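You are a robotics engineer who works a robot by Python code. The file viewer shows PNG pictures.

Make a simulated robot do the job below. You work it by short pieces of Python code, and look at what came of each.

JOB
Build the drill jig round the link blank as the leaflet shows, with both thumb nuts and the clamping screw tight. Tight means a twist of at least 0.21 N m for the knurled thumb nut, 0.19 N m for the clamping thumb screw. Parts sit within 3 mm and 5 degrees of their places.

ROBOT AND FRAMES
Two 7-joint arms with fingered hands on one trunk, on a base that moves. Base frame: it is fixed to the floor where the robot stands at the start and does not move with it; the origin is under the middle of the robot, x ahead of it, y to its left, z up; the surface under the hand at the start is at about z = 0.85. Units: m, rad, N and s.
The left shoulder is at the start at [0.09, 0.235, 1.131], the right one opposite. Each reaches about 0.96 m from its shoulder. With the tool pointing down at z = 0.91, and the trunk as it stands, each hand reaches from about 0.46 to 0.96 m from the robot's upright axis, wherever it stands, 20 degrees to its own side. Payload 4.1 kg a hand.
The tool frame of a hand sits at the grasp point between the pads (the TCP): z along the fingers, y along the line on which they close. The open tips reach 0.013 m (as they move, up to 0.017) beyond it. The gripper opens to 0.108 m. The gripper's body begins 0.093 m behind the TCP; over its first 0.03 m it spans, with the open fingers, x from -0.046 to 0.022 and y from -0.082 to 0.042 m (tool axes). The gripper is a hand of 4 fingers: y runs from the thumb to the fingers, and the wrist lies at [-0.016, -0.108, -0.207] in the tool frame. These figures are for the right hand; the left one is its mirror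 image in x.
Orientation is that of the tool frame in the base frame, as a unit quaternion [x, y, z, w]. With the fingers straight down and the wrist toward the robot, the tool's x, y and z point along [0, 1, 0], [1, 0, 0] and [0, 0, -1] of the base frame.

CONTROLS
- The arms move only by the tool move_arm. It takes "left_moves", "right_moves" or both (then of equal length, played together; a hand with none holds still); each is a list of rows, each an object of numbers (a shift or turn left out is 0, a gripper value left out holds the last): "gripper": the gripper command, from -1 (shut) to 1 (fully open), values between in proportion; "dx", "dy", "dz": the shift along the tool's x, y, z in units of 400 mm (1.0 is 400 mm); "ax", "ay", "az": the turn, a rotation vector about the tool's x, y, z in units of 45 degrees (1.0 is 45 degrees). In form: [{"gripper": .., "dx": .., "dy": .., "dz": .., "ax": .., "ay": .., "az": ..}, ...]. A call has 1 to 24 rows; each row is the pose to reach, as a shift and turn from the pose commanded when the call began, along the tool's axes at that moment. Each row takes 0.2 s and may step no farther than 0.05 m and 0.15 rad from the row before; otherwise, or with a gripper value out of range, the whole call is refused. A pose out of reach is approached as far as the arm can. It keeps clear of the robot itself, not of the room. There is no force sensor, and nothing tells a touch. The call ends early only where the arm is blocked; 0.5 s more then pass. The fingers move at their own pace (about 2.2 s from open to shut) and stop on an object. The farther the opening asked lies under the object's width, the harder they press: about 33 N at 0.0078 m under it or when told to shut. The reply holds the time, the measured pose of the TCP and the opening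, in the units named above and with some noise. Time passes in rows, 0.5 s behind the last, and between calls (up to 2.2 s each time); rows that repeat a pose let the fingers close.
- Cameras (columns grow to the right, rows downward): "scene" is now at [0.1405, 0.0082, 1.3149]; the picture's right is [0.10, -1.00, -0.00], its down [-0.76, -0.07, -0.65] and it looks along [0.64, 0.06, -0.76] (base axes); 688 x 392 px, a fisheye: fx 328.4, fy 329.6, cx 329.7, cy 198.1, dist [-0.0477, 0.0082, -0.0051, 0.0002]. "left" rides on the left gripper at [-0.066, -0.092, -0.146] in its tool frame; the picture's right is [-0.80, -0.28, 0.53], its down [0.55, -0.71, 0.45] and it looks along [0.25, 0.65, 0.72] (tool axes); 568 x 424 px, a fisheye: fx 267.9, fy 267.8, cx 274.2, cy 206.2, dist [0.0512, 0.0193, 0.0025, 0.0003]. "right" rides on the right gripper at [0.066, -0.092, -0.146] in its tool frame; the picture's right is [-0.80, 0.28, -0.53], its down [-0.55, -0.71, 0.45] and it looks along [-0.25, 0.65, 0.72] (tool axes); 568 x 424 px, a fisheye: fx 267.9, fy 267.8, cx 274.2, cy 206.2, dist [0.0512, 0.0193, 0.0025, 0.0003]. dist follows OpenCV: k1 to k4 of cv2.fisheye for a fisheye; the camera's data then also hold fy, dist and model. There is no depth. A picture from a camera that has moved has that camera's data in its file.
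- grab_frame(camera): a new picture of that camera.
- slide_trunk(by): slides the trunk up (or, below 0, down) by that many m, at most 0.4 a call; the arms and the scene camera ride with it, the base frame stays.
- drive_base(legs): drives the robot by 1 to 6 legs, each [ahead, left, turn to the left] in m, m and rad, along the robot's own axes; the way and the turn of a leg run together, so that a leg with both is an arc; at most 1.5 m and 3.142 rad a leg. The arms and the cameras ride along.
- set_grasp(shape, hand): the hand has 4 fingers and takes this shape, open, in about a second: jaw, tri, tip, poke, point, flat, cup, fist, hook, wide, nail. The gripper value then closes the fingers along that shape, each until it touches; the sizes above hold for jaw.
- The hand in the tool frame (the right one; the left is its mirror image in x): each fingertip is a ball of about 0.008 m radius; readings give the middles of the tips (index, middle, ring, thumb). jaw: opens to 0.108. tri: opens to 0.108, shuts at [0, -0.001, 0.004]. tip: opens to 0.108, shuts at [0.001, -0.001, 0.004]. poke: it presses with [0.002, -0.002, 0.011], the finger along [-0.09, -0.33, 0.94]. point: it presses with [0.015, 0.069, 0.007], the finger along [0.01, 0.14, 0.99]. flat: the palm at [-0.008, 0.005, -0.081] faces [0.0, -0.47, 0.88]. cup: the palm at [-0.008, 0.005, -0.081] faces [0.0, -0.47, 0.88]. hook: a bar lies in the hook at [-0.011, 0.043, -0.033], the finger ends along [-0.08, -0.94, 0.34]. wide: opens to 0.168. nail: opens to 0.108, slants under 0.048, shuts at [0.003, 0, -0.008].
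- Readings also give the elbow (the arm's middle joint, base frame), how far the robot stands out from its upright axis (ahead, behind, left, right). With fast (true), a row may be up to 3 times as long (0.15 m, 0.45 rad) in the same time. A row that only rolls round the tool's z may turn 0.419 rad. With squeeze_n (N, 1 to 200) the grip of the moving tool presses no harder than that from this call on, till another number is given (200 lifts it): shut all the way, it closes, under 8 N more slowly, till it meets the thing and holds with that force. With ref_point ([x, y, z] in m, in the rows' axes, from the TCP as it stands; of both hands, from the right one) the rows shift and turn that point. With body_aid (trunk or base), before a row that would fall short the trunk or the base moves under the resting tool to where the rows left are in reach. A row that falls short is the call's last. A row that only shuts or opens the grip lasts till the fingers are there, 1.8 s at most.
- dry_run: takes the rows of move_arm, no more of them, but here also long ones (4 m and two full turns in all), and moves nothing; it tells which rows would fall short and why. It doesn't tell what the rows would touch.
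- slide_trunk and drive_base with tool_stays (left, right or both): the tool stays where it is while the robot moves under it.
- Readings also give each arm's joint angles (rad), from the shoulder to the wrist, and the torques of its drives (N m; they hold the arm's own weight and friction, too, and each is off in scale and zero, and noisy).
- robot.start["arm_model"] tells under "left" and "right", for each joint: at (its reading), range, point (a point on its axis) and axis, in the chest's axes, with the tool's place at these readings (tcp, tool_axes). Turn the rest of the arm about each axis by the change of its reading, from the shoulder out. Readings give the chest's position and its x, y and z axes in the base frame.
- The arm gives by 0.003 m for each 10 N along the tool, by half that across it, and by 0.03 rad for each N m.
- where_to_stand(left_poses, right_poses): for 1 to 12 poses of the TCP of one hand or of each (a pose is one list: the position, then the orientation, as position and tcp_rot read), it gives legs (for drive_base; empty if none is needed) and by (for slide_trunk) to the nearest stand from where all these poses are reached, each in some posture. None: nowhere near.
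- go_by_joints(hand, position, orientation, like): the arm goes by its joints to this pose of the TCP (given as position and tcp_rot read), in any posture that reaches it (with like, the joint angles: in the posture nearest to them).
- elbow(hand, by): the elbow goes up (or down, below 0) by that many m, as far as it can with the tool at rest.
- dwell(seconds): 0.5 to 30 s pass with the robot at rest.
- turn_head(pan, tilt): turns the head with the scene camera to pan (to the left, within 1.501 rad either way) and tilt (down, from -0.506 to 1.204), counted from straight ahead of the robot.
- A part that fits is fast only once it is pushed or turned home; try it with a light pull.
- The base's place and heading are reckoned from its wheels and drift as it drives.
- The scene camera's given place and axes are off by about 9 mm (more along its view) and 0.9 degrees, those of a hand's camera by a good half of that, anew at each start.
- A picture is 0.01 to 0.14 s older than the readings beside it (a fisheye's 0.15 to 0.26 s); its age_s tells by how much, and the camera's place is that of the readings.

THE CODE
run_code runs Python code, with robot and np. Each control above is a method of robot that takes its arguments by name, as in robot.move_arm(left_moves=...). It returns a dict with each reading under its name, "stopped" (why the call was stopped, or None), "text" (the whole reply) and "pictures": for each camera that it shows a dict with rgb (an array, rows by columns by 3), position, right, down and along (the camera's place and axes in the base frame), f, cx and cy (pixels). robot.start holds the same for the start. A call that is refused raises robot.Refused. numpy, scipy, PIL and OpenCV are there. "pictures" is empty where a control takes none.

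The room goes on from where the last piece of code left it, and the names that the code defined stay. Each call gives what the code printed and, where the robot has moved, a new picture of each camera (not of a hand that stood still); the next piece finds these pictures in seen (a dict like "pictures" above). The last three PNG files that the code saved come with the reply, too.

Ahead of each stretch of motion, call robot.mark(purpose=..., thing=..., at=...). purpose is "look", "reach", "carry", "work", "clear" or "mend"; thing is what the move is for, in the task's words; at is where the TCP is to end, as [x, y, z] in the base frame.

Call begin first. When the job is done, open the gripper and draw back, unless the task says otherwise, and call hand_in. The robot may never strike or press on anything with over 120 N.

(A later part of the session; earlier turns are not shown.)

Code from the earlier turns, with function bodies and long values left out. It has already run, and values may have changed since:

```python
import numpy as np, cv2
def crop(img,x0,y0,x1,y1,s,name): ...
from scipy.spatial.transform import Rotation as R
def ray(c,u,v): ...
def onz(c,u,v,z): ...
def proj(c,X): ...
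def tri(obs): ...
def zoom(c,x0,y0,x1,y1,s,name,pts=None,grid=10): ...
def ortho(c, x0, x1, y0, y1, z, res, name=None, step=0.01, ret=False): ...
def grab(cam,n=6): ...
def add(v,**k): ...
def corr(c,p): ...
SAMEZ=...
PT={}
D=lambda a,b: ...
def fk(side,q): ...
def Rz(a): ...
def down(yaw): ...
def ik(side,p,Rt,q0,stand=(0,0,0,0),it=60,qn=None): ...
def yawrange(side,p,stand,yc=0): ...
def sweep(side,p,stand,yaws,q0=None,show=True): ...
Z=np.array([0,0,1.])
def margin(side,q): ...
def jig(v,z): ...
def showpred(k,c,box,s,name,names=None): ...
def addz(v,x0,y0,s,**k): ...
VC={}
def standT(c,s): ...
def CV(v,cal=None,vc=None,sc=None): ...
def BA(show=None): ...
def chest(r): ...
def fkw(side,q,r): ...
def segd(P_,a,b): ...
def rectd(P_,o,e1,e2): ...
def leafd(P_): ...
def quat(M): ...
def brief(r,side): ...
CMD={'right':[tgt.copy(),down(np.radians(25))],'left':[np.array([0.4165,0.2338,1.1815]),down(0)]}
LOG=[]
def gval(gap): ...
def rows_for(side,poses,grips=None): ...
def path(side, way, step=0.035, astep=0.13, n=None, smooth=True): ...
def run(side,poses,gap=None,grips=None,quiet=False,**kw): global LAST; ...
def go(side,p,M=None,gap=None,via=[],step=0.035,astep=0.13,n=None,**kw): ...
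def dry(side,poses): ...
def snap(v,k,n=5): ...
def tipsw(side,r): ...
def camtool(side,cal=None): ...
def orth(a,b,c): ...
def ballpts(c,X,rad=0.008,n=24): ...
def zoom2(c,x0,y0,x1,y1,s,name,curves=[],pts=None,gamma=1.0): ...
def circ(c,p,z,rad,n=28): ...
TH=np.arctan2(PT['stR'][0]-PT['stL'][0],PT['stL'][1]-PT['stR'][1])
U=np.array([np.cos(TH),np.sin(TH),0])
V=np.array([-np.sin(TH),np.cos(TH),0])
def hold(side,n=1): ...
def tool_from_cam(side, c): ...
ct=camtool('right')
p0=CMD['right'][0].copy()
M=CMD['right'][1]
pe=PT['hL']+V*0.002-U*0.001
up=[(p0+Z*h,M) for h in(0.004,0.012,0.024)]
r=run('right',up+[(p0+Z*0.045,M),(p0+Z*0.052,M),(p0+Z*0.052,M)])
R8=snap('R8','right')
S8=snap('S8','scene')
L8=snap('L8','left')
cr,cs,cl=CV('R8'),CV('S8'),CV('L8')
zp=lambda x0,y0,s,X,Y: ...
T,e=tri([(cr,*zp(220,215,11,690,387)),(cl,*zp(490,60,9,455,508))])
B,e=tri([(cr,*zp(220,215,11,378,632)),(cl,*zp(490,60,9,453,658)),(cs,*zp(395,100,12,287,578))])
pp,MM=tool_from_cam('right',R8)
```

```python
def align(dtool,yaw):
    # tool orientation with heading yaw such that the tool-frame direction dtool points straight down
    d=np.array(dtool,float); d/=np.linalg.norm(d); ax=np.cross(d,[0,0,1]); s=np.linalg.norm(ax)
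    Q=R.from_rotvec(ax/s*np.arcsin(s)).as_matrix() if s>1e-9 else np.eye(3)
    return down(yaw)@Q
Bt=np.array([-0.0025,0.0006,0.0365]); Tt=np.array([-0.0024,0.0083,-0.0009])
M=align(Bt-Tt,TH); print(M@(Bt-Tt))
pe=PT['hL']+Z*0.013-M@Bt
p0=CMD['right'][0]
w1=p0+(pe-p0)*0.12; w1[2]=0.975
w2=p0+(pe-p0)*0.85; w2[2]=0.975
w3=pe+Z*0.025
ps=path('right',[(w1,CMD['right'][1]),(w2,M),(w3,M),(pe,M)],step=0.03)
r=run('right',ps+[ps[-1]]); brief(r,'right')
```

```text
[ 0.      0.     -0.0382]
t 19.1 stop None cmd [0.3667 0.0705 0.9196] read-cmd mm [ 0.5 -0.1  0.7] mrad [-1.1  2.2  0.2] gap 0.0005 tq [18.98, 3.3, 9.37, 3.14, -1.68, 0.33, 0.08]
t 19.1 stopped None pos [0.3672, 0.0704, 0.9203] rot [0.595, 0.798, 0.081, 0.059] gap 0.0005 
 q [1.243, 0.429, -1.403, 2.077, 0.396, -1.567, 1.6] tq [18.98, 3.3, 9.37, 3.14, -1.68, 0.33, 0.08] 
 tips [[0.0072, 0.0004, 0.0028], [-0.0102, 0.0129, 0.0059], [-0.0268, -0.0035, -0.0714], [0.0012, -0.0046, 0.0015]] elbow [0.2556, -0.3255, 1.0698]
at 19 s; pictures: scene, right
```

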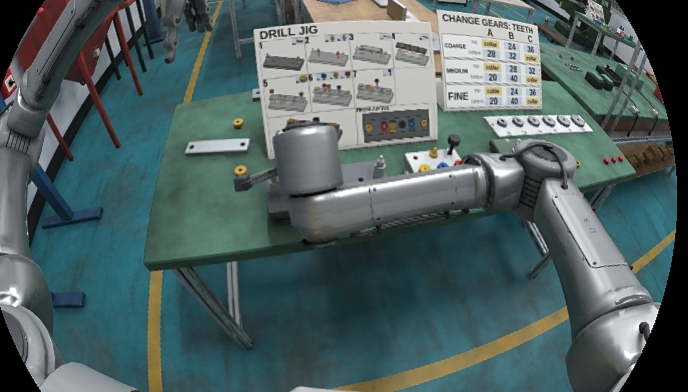

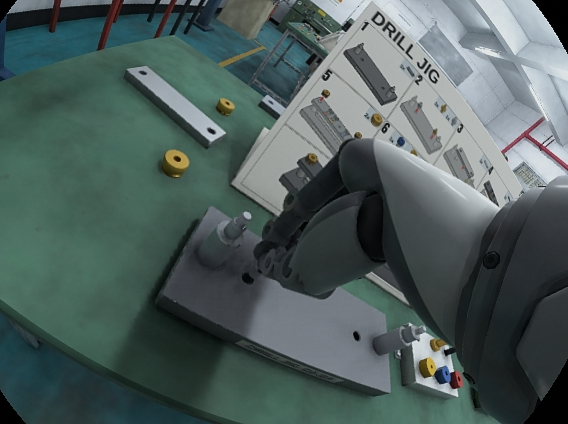

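```python
R9=snap('R9','right'); S9=snap('S9','scene'); L9=snap('L9','left')
zoom2(R9,190,200,315,305,9,'a.png',[ballpts(ct,t) for t in np.array(r['right_fingertips'])[[0,1,3]]],gamma=0.55,pts=[proj(CV('R9'),PT[n]) for n in PT])
zoom2(L9,380,60,568,360,4,'b.png',gamma=0.7)
zoom2(L9,435,235,525,325,11,'c.png',gamma=0.6,pts=[proj(CV('L9'),PT[n]) for n in PT])
```

```text
at 19 s; pictures: a.png, b.png, c.png
```

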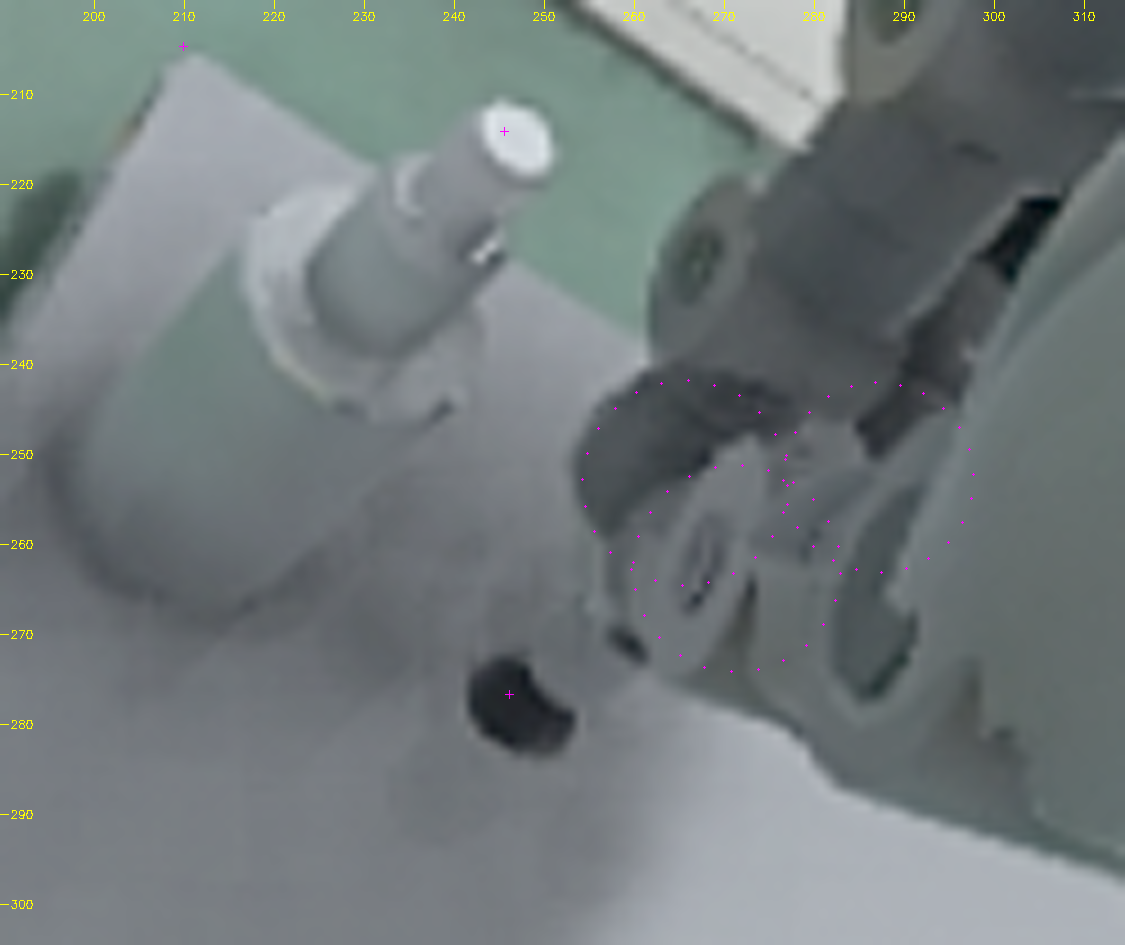

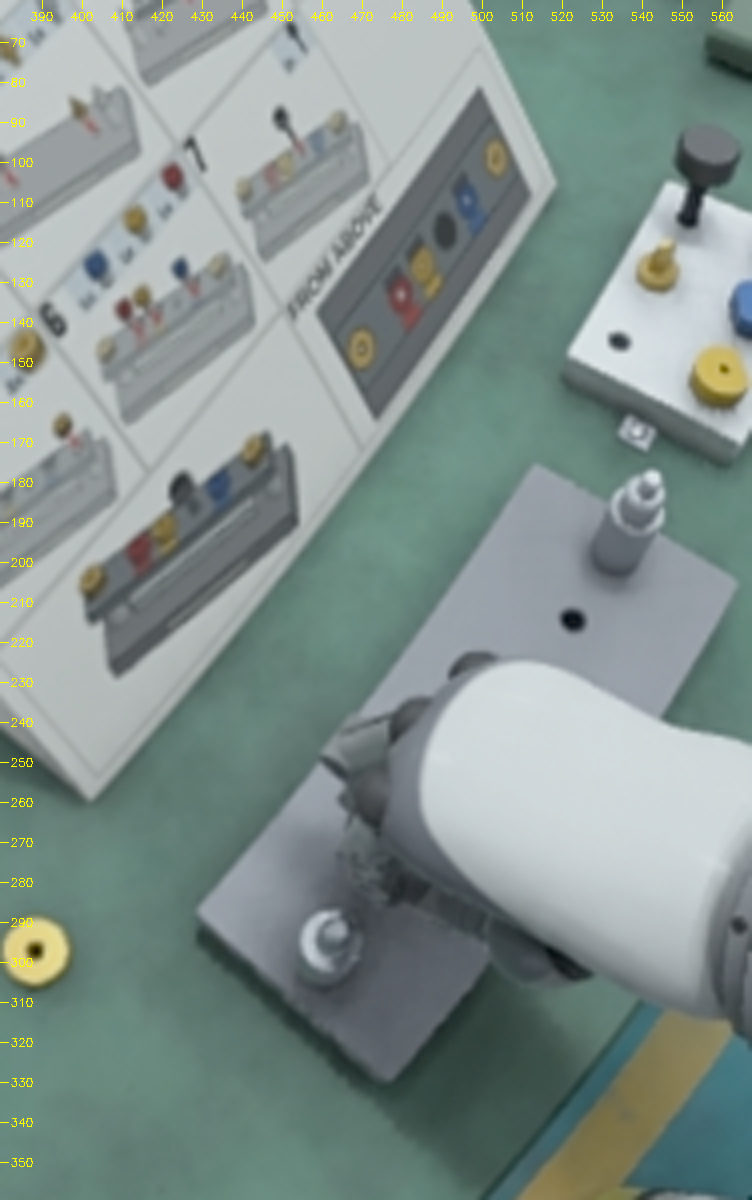

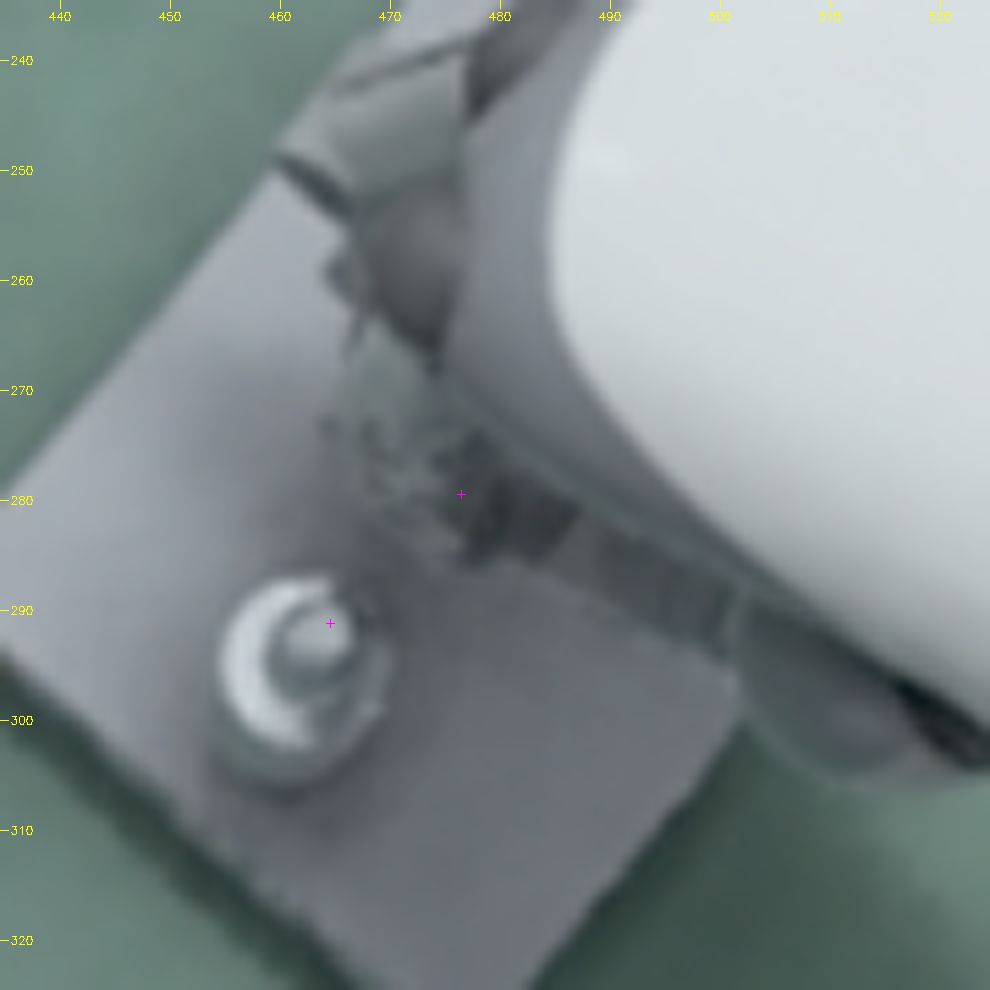

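```python
R9=snap('R9','right',16)
def enh(c,box,s,name,lo=None,hi=None,curves=[],pts=None):
    img=c['rgb'].astype(float); sub=img[box[1]:box[3],box[0]:box[2]]
    lo=np.percentile(sub,3) if lo is None else lo; hi=np.percentile(sub,97) if hi is None else hi
    zoom2(np.clip((img-lo)/(hi-lo)*255,0,255).astype(np.uint8),*box,s,name,curves,pts)
enh(R9,(235,245,285,292),20,'a.png',15,95)
enh(R8,(235,245,285,292),20,'b.png',15,160)
zoom2(R9,110,55,260,200,6,'c.png',pts=[proj(CV('R9'),PT[n]) for n in PT])
```

```text
at 19 s; pictures: a.png, b.png, c.png
```

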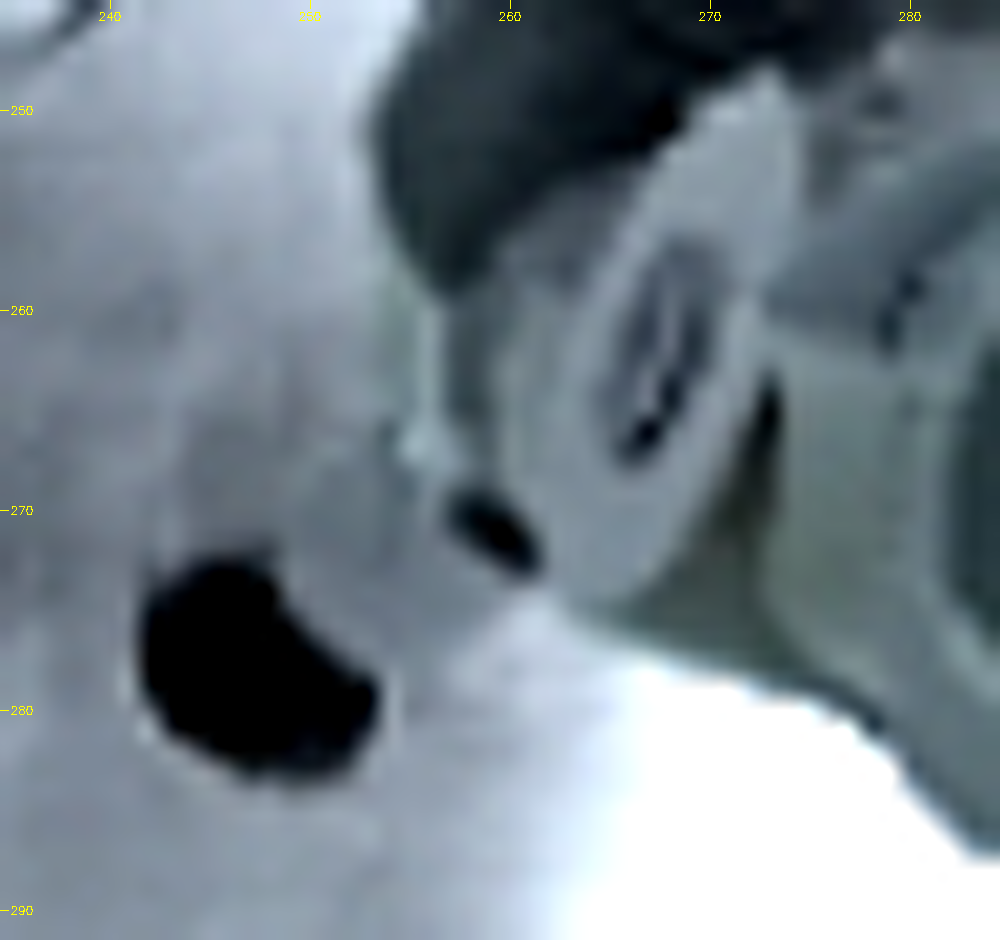

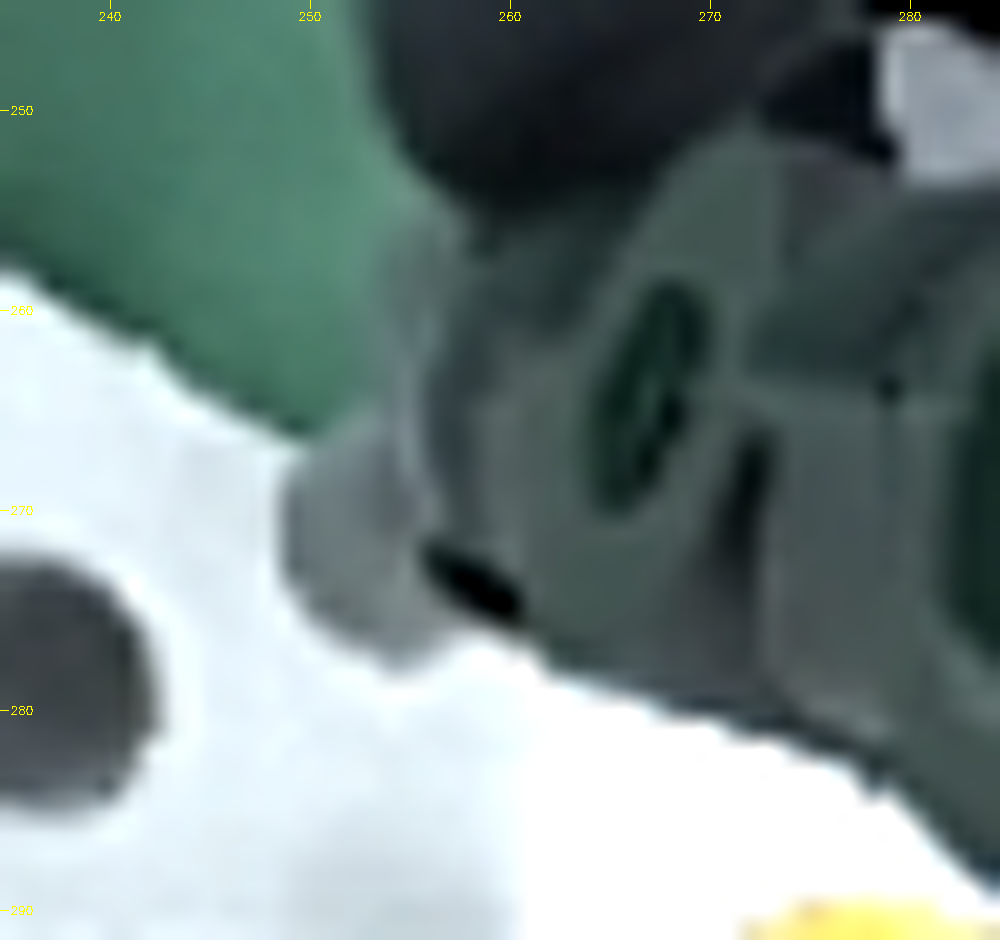

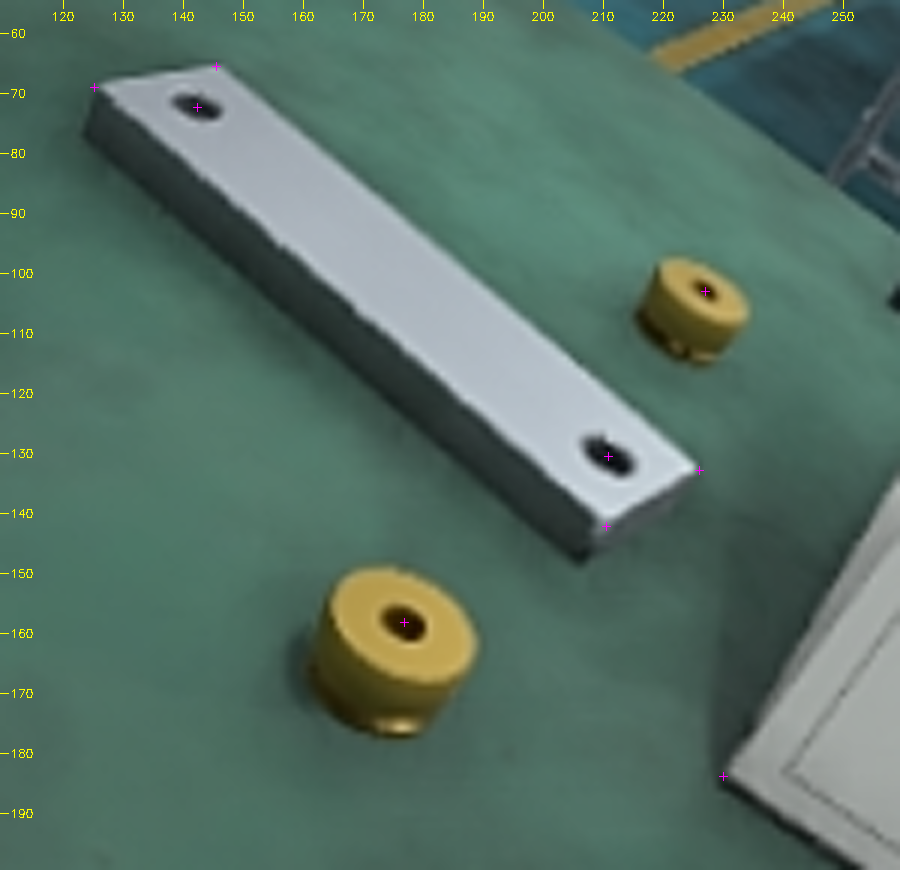

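```python
addz('R9',110,55,6,lkL=(196,106),lkR=(608,456),lkFR=(701,467),lkNR=(601,524),lkNL=(96,86,.5),lkFL=(218,65,.5),nutF=(704,290),nutN=(403,623),lfBL=(722,776))
addz('R9',190,200,9,stL=(517,138),bFL=(186,47,.6))
addz('R9',235,245,20,hL=(260,662))
BA(['hL','hR','stL','stR','lkL','lkR','nutN','nutF','rkH','yel'])
ct=camtool('right')
pp,MM=tool_from_cam('right',R9); print('tcp from cam',pp-CMD['right'][0],'VC',VC['R9']*1000)
def intool(side,v,X):
    # world point -> tool frame, through the (corrected) camera of view v
    c=CV(v); t=camtool(side); d=X-c['position']
    return t['position']+(d@c['right'])*t['right']+(d@c['down'])*t['down']+(d@c['along'])*t['along']
h=intool('right','R9',PT['hL']); b=onz(ct,254,272,0.0365); print('hole in tool',h,'pin end',b,'diff world',CMD['right'][1]@(h-b))
```

```text
rms 0.4641534858210247
scene [13.1 -6.   8.9 -8.5  0.1 -1.2] [1.8 1.8 1.7 2.7 2.5 2.1]
right [-0.7 -1.2 -7.1 -4.3 -5.1 -4.1] [0.6 0.8 1.5 2.2 1.8 1.9]
left [ 1.8  1.6  0.8 -2.2  3.   3.2] [1.5 1.4 1.9 2.7 3.1 2.5]
stand 1 [-0.   2.   0.7]
hL [0.3746 0.0696 0.8716] [1.2 0.8 1.5]
hR [ 0.4135 -0.0597  0.8716] [1.1 0.7 1.5]
stL [0.3639 0.1052 0.931 ] [1.3 0.8 1.5]
stR [ 0.4238 -0.095   0.931 ] [1.1 0.7 1.5]
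lkL [0.4997 0.3582 0.8596] [1.8 1.5 1.6]
lkR [0.5143 0.223  0.8596] [1.6 1.1 1.6]
nutN [0.4277 0.2027 0.8619] [1.4 1.  1.6]
nutF [0.6005 0.2624 0.8619] [1.9 1.2 1.6]
rkH [ 0.4984 -0.182   0.867 ] [1.2 0.9 1.6]
yel [ 0.4526 -0.1963  0.881 ] [1.1 0.8 1.6]
tcp from cam [-0.0011 -0.0005  0.0005] VC [-0.2431 -0.0877  0.3574 -0.2703  0.1348  0.186 ]
hole in tool [-0.0031 -0.0013  0.0488] pin end [-0.0025  0.0002  0.0365] diff world [ 0.0012 -0.0003 -0.0124]
at 19 s; pictures: none, as the robot has not moved
```

```python
p=CMD['right'][0]+[0.0012,-0.0003,-0.0102]
ps=path('right',[(p,CMD['right'][1])],n=2)
r=run('right',ps+[ps[-1]]); brief(r,'right')
R10=snap('R10','right',12)
enh(R10,(235,245,285,292),20,'a.png',15,95)
zoom2(R10,190,195,315,305,9,'b.png',gamma=0.55,pts=[proj(CV('R10'),PT[n]) for n in PT])
```

```text
t 20.2 stop None cmd [0.3679 0.0702 0.9094] read-cmd mm [ 0.9  0.4 -0.5] mrad [-1.1  2.2  0.2] gap 0.0005 tq [18.16, 3.1, 9.1, 3.15, -1.66, 0.41, 0.06]
t 20.2 stopped None pos [0.3688, 0.0706, 0.9089] rot [0.595, 0.798, 0.081, 0.059] gap 0.0005 
 q [1.227, 0.426, -1.415, 2.061, 0.375, -1.552, 1.6] tq [18.16, 3.1, 9.1, 3.15, -1.66, 0.41, 0.06] 
 tips [[0.0072, 0.0004, 0.0028], [-0.0102, 0.0129, 0.0059], [-0.0268, -0.0035, -0.0714], [0.0012, -0.0046, 0.0015]] elbow [0.2533, -0.3273, 1.0672]
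at 20 s; pictures: scene, right, a.png, b.png
```

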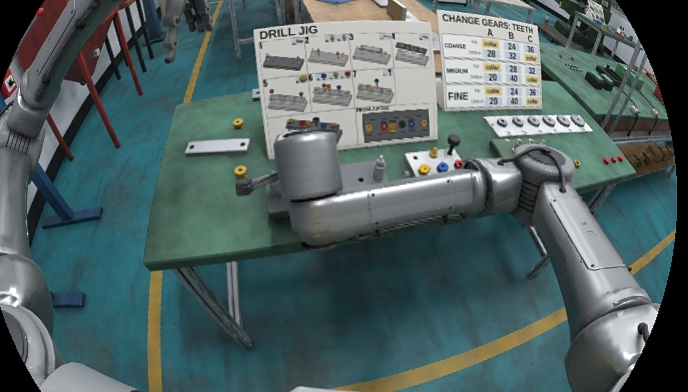

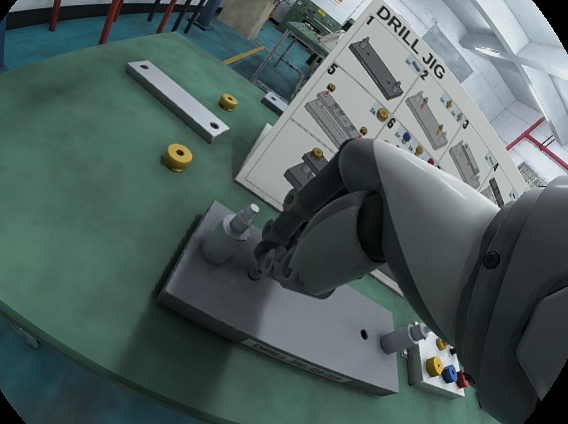

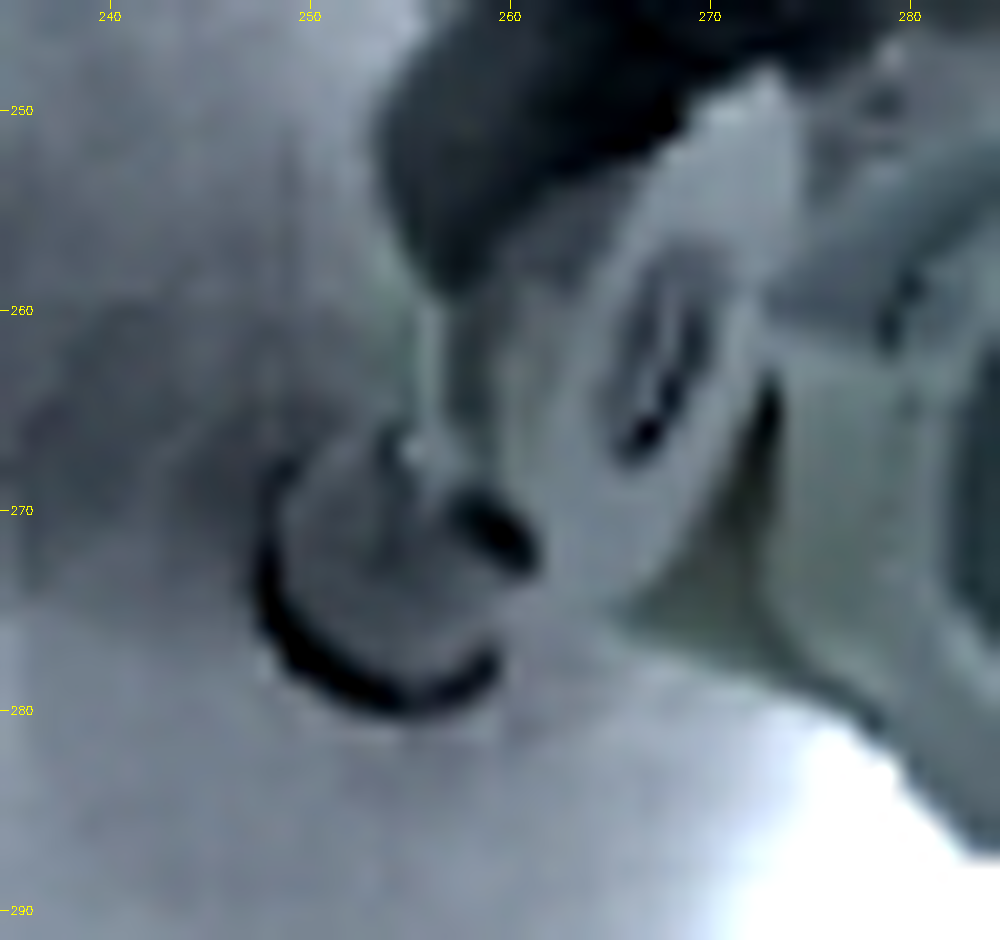

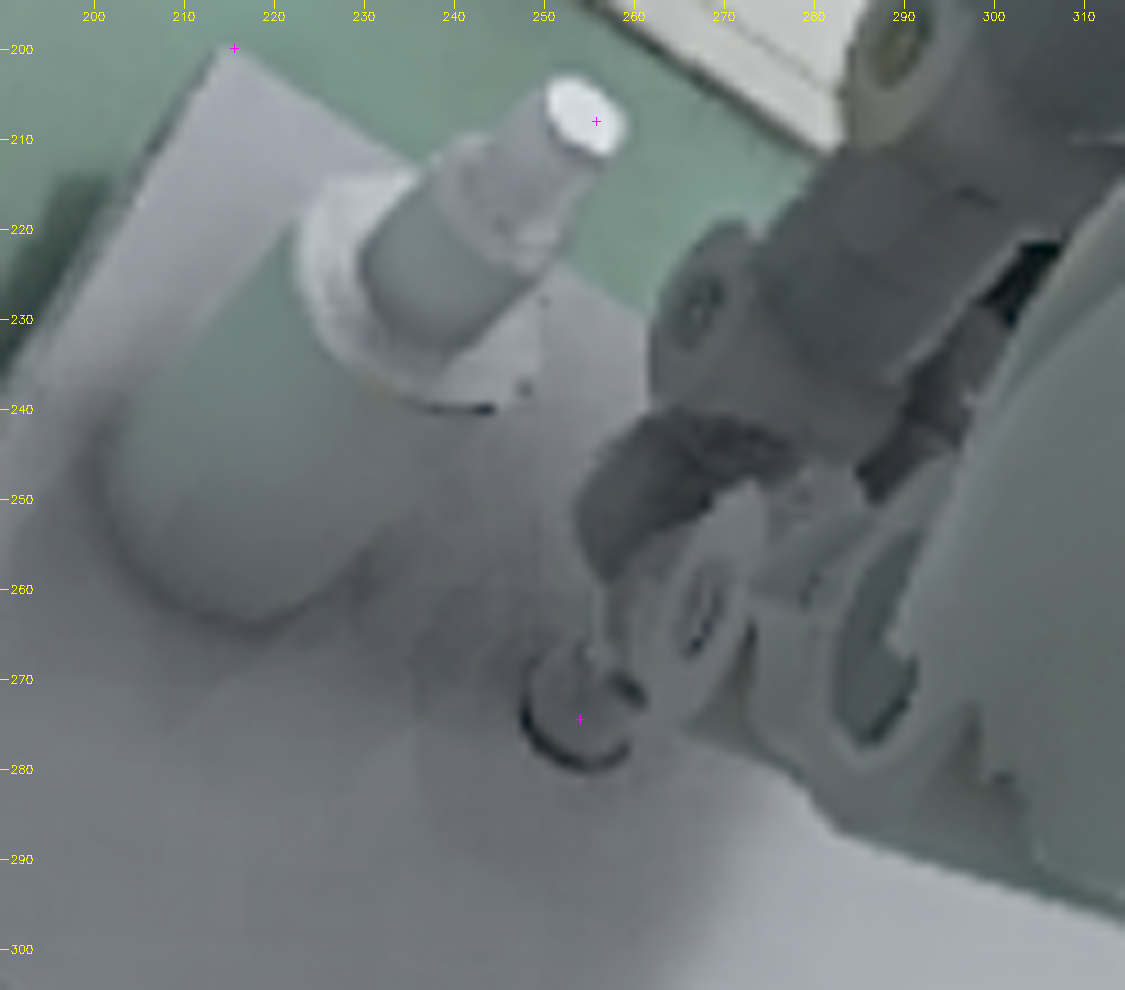

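```python
robot.mark(purpose='work',thing='round locating pin',at=[0.368,0.07,0.891])
p=CMD['right'][0]+[0,0,-0.010]
ps=path('right',[(p,CMD['right'][1])],n=4,smooth=False)
r=run('right',ps); brief(r,'right')
R11=snap('R11','right',8)
enh(R11,(235,235,295,292),16,'a.png',15,110,curves=[circ(CV('R11'),PT['hL'],PT['hL'][2],0.006)])
```

```text
t 21.5 stop None cmd [0.3679 0.0702 0.8994] read-cmd mm [1.3 0.8 1.7] mrad [-1.1  2.2  0.2] gap 0.0003 tq [19.07, 1.78, 9.22, 2.84, -1.62, 0.71, 0.11]
t 21.5 stopped None pos [0.3692, 0.071, 0.9011] rot [0.595, 0.798, 0.081, 0.059] gap 0.0003 
 q [1.213, 0.419, -1.426, 2.049, 0.358, -1.545, 1.602] tq [19.07, 1.78, 9.22, 2.84, -1.62, 0.71, 0.11] 
 tips [[0.0094, -0.0003, 0.0028], [-0.0091, 0.011, 0.0062], [-0.0268, -0.0035, -0.0714], [0.0016, -0.0064, 0.0017]] elbow [0.2538, -0.3247, 1.063]
at 22 s; pictures: scene, right, a.png
```

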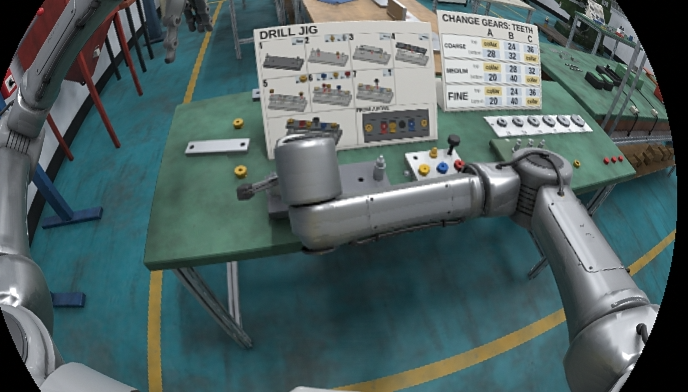

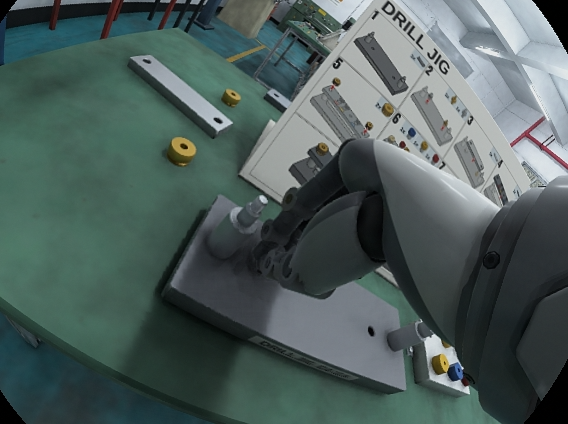

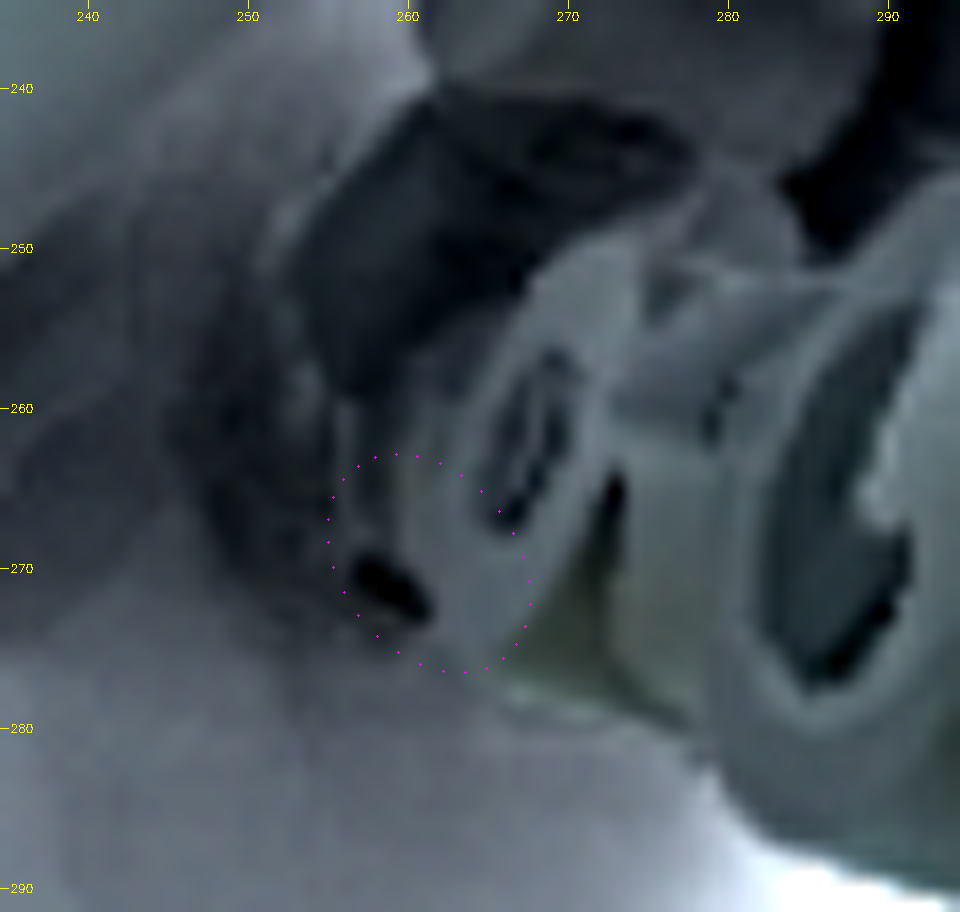

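```python
TS=np.array([0.45,0.45,0.4,0.2,0.07,0.07,0.04])
def jac(side,r):
    cp,Rc=chest(r); x,Rm,pts,axs=fk(side,r[side+'_joint angles'])
    return np.r_[Rc@np.cross(axs,x-pts).T,Rc@axs.T]
def force(side,r,r0,mz=False):
    J=jac(side,r); dt=np.array(r[side+'_joint torques'])-np.array(r0[side+'_joint torques'])
    A=-J[[0,1,2,5] if mz else [0,1,2]].T
    return np.round(np.linalg.lstsq(A/TS[:,None],dt/TS,rcond=None)[0],2 if mz else 1)
def fkd(side,r):
    x,Mf,_=fk(side,r[side+'_joint angles'])[:3]; return x
for l in LOG: print(l['cmd'][0],np.round((fkw('right',l['r']['right_joint angles'],l['r'])[0]-l['cmd'][0])*1000,1),np.round((np.array(l['r']['right_position'])-l['cmd'][0])*1000,1),l['r']['chest position'])
rfree=LOG[-2]['r']; print('F',force('right',r,rfree))
p=CMD['right'][0]+[0.0003,0.0002,-0.009]
r=run('right',path('right',[(p,CMD['right'][1])],n=4,smooth=False)); brief(r,'right'); print('F',force('right',r,rfree))
R12=snap('R12','right',8)
enh(R12,(235,235,295,292),16,'a.png',15,110,curves=[circ(CV('R12'),PT['hL'],PT['hL'][2],0.01),circ(CV('R12'),PT['hL'],PT['hL'][2]+0.0243,0.0035)])
```

```text
[ 0.4986 -0.1818  0.925 ] [-2.9 -0.7  1.3] [ 0.3 -0.3 -0.6] [-0.1947, -0.0377, 1.1655]
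[ 0.4968 -0.1824  0.888 ] [-3.2  1.   3.1] [-0.2  1.3  1.6] [-0.1946, -0.0377, 1.1655]
[ 0.4968 -0.1824  0.888 ] [-3.8  0.5  3.7] [0.4 0.7 2.2] [-0.1949, -0.0376, 1.1655]
[ 0.4968 -0.1824  0.94  ] [-5.2 -0.5  2.9] [-1.5 -0.2 -0.8] [-0.1946, -0.0379, 1.1712]
[0.3667 0.0705 0.9196] [-2.2 -0.3  1.5] [ 0.5 -0.1  0.7] [-0.1928, -0.0376, 1.165]
[0.3679 0.0702 0.9094] [-1.4 -0.4  1.4] [ 0.9  0.4 -0.5] [-0.1929, -0.0376, 1.165]
[0.3679 0.0702 0.8994] [-2.1  0.1  2.2] [1.3 0.8 1.7] [-0.1932, -0.0379, 1.165]
F [-0.9 -1.9  1. ]
t 22.8 stop None cmd [0.3682 0.0704 0.8904] read-cmd mm [-0.3 -0.3  5.5] mrad [-2.4  0.4  1.7] gap 0.0 tq [15.16, 3.31, 6.56, 1.3, -0.45, 0.63, 0.03]
t 22.8 stopped None pos [0.3679, 0.0701, 0.8959] rot [0.594, 0.798, 0.081, 0.06] gap 0.0 
 q [1.203, 0.417, -1.435, 2.042, 0.34, -1.534, 1.602] tq [15.16, 3.31, 6.56, 1.3, -0.45, 0.63, 0.03] 
 tips [[0.0087, -0.0011, 0.0019], [-0.0101, 0.0109, 0.0039], [-0.0268, -0.0035, -0.0714], [0.0016, -0.0064, 0.0017]] elbow [0.254, -0.3252, 1.0537]
F [-3.  -2.3  8.6]
at 23 s; pictures: scene, right, a.png
```

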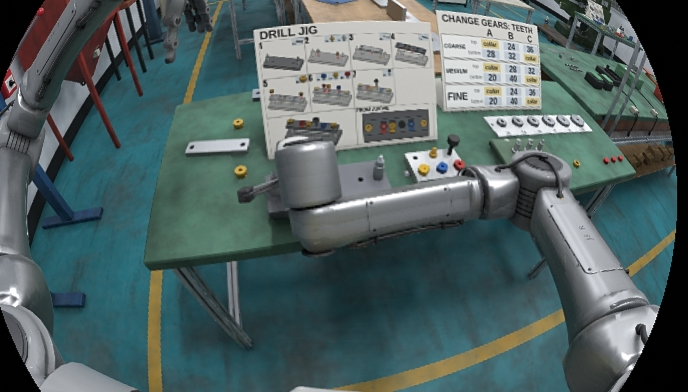

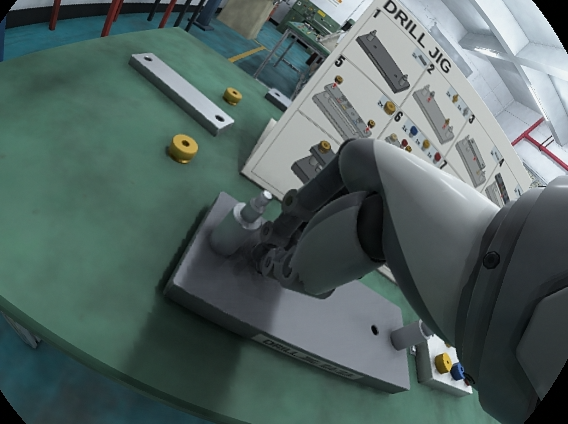

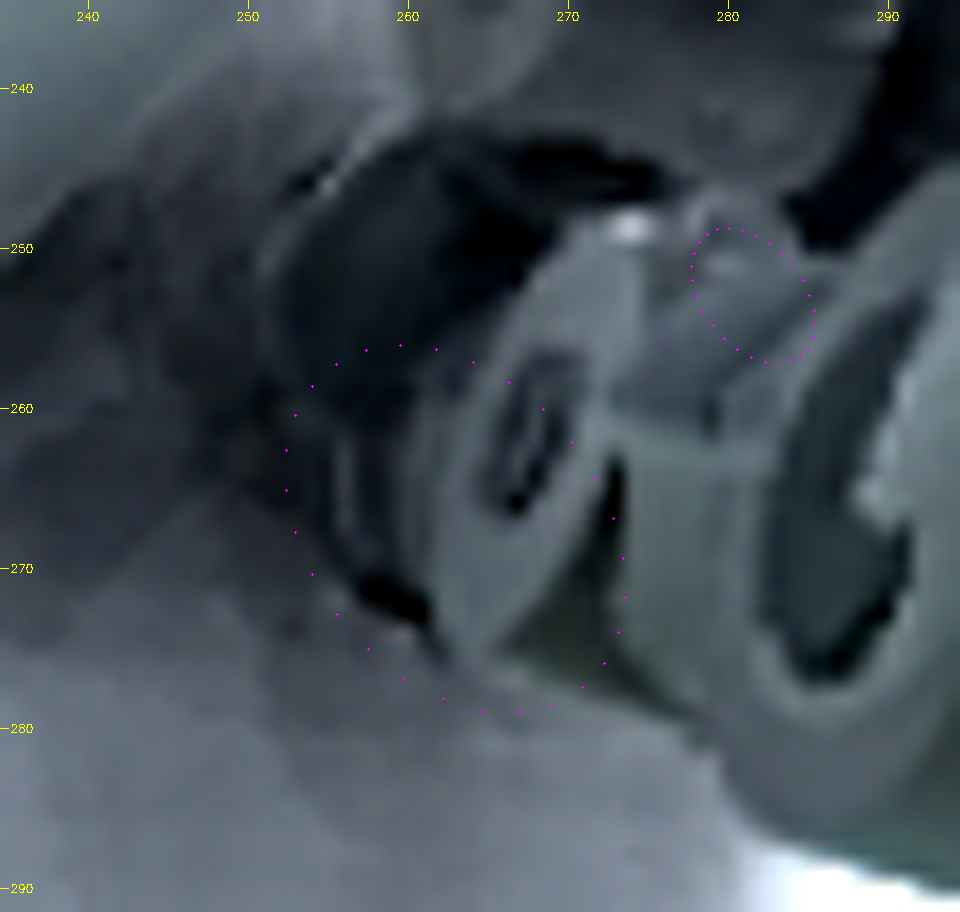

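```python
p=CMD['right'][0]+[0,0,-0.005]
r=run('right',path('right',[(p,CMD['right'][1])],n=3,smooth=False)); brief(r,'right'); print('F',force('right',r,rfree), r['chest position'])
R13=snap('R13','right',8)
enh(R13,(235,235,295,292),16,'a.png',15,110,curves=[circ(CV('R13'),PT['hL'],PT['hL'][2],0.01),circ(CV('R13'),PT['hL'],PT['hL'][2]+0.0243,0.0035)])
```

```text
t 23.9 stop None cmd [0.3682 0.0704 0.8854] read-cmd mm [-0.6 -0.5 10.2] mrad [-1.8 -9.4 -4.2] gap 0.0 tq [11.42, -0.89, 2.52, 0.88, 1.41, 1.61, 0.14]
t 23.9 stopped None pos [0.3676, 0.0699, 0.8956] rot [0.596, 0.796, 0.084, 0.064] gap 0.0 
 q [1.203, 0.419, -1.447, 2.037, 0.328, -1.531, 1.613] tq [11.42, -0.89, 2.52, 0.88, 1.41, 1.61, 0.14] 
 tips [[0.009, -0.0016, 0.0021], [-0.0078, 0.0119, 0.0052], [-0.0268, -0.0035, -0.0714], [0.0014, -0.0065, 0.0023]] elbow [0.249, -0.3304, 1.0565]
F [-2.8 -7.3 19.2] [-0.1966, -0.0396, 1.1689]
at 24 s; pictures: scene, a.png
```

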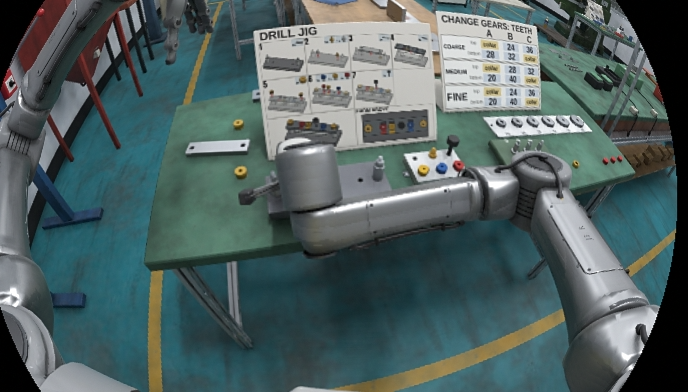

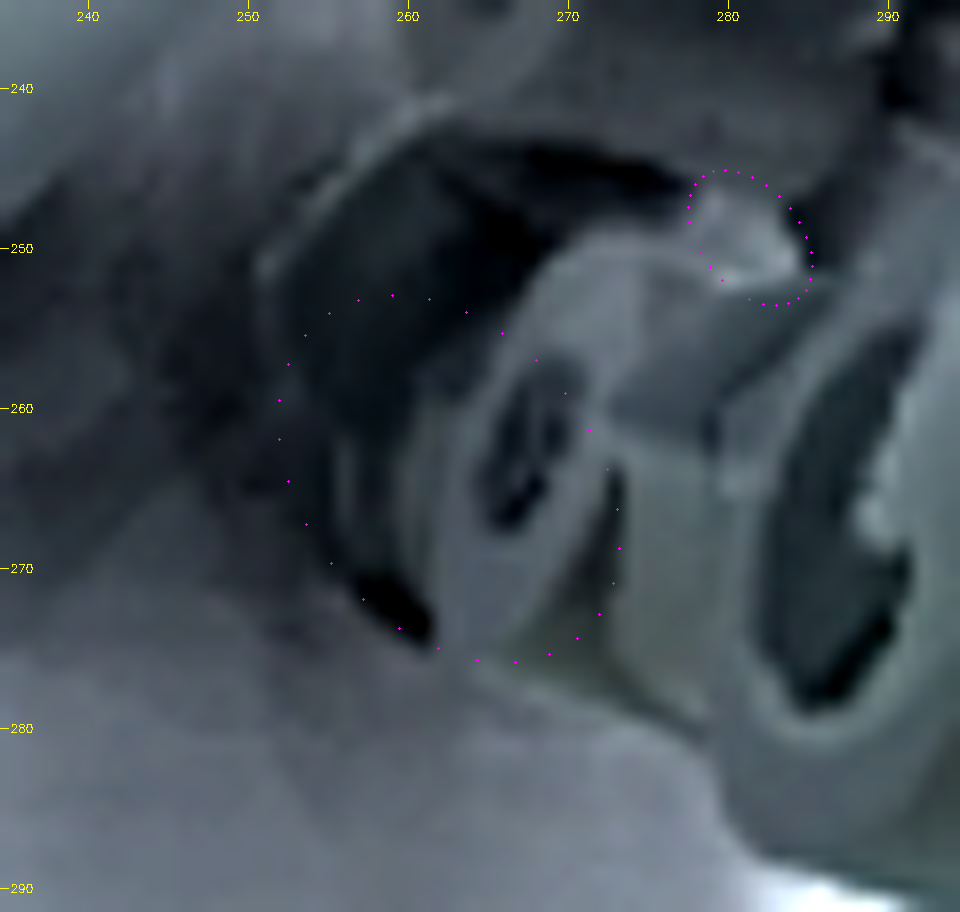

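```python
p=CMD['right'][0].copy(); p[2]=0.8985
r=run('right',path('right',[(p,CMD['right'][1])],n=4,smooth=False)); brief(r,'right'); print('F',force('right',r,rfree), r['chest position'])
R14=snap('R14','right',8)
enh(R14,(235,235,295,292),16,'a.png',15,110,curves=[circ(CV('R14'),PT['hL'],PT['hL'][2],0.01),circ(CV('R14'),PT['hL'],PT['hL'][2]+0.0243,0.0035)])
```

```text
t 25.2 stop None cmd [0.3682 0.0704 0.8985] read-cmd mm [-2.1  0.7 -2.3] mrad [-4.7  4.3  4.4] gap 0.0 tq [21.15, 4.71, 11.52, 1.45, -3.04, 0.03, 0.12]
t 25.2 stopped None pos [0.3661, 0.0711, 0.8962] rot [0.593, 0.799, 0.079, 0.059] gap 0.0 
 q [1.206, 0.419, -1.436, 2.047, 0.349, -1.536, 1.606] tq [21.15, 4.71, 11.52, 1.45, -3.04, 0.03, 0.12] 
 tips [[0.009, 0.0006, 0.0035], [-0.0116, -0.0043, -0.0016], [-0.0268, -0.0035, -0.0714], [0.0014, -0.0041, 0.0008]] elbow [0.2515, -0.3259, 1.0597]
F [-5.5 -0.4 -3.6] [-0.1962, -0.0367, 1.1683]
at 25 s; pictures: scene, a.png
```

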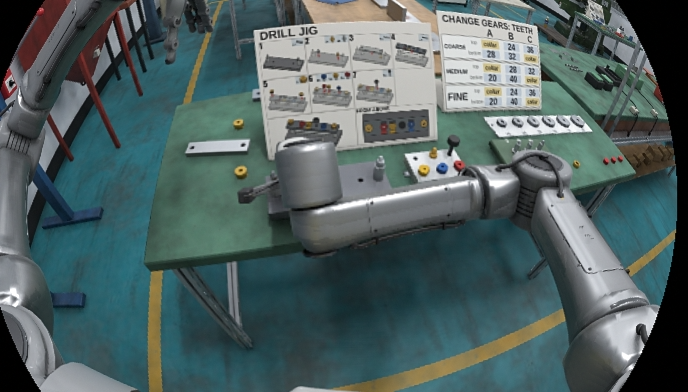

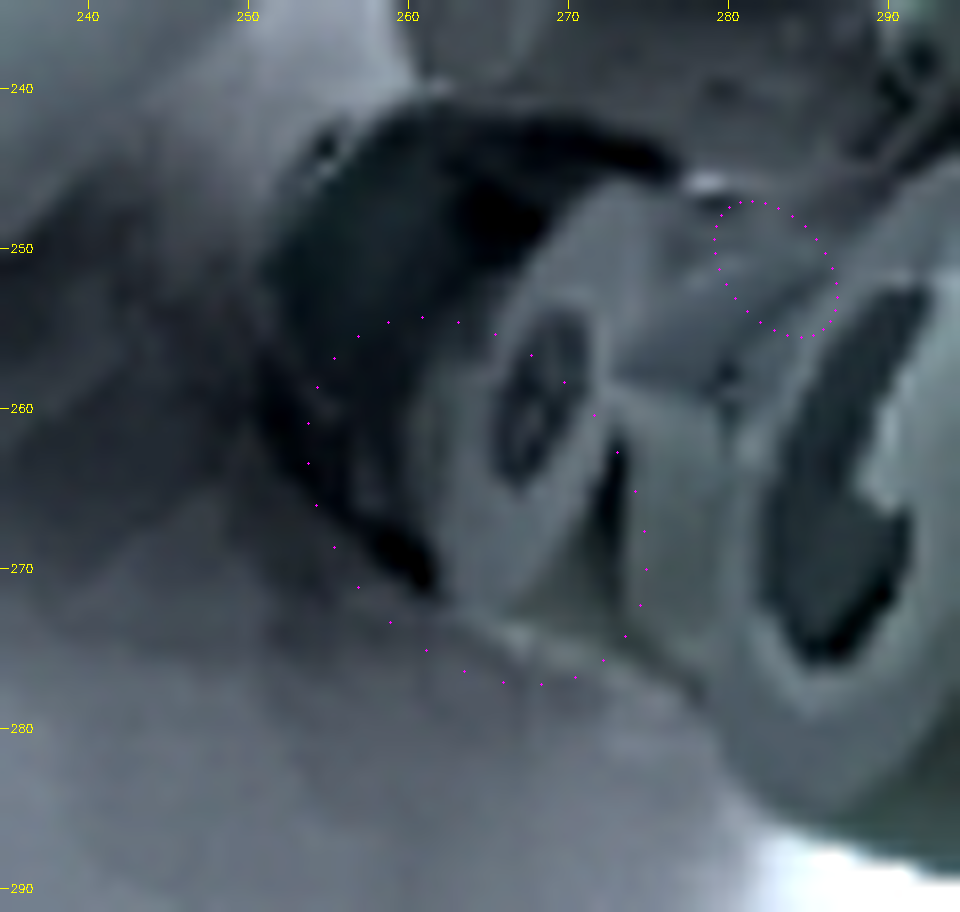

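```python
pp,MM=tool_from_cam('right',R8); cl=CV('L8')
def on_toolplane(c,u,v,pp,MM,ax,val):
    o=MM.T@(c['position']-pp); d=MM.T@ray(c,u,v); return o+d*(val-o[ax])/d[ax]
for n,X,Y,x in[('ring PIP',457,273,-0.028),('ring PIP low',462,305,-0.028),('ring DIP',600,275,-0.028),('idx PIP',358,417,0.009),('idx DIP',385,535,0.009),('idx MCP',330,140,0.009),('thumb DIP',572,550,0.0),('thumb out',625,560,0),('thumb out2',690,470,0),('knob',283,325,0.0),('idx out',350,540,0.009),('idx out2',320,420,0.009)]:
    print(n,np.round(on_toolplane(cl,*zp(490,60,9,X,Y),pp,MM,0,x)*1000))
zr=PT['rkH'][2]
cc=CV('R8'); p=PT['pinD']
ortho(cc,p[0]-0.018,p[0]+0.018,p[1]-0.02,p[1]+0.018,zr+0.006,0.00004,'a.png',step=0.005)
ortho(cc,p[0]-0.018,p[0]+0.018,p[1]-0.02,p[1]+0.018,zr+0.0243,0.00004,'b.png',step=0.005)
ortho(CV('R3'),p[0]-0.018,p[0]+0.018,p[1]-0.02,p[1]+0.018,zr+0.006,0.00004,'c.png',step=0.005)
print(p,zr)
```

```text
ring PIP [-28.  23. -31.]
ring PIP low [-28.  21. -24.]
ring DIP [-28.  -2. -41.]
idx PIP [  9.  27. -24.]
idx DIP [ 9. 18.  1.]
idx MCP [  9.  40. -81.]
thumb DIP [  0. -14.  -5.]
thumb out [  0. -24.  -7.]
thumb out2 [  0. -29. -33.]
knob [  0.  46. -30.]
idx out [ 9. 24.  6.]
idx out2 [  9.  34. -20.]
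[ 0.5104 -0.2247  0.8921] 0.8670467804770685
at 25 s; pictures: a.png, b.png, c.png
```

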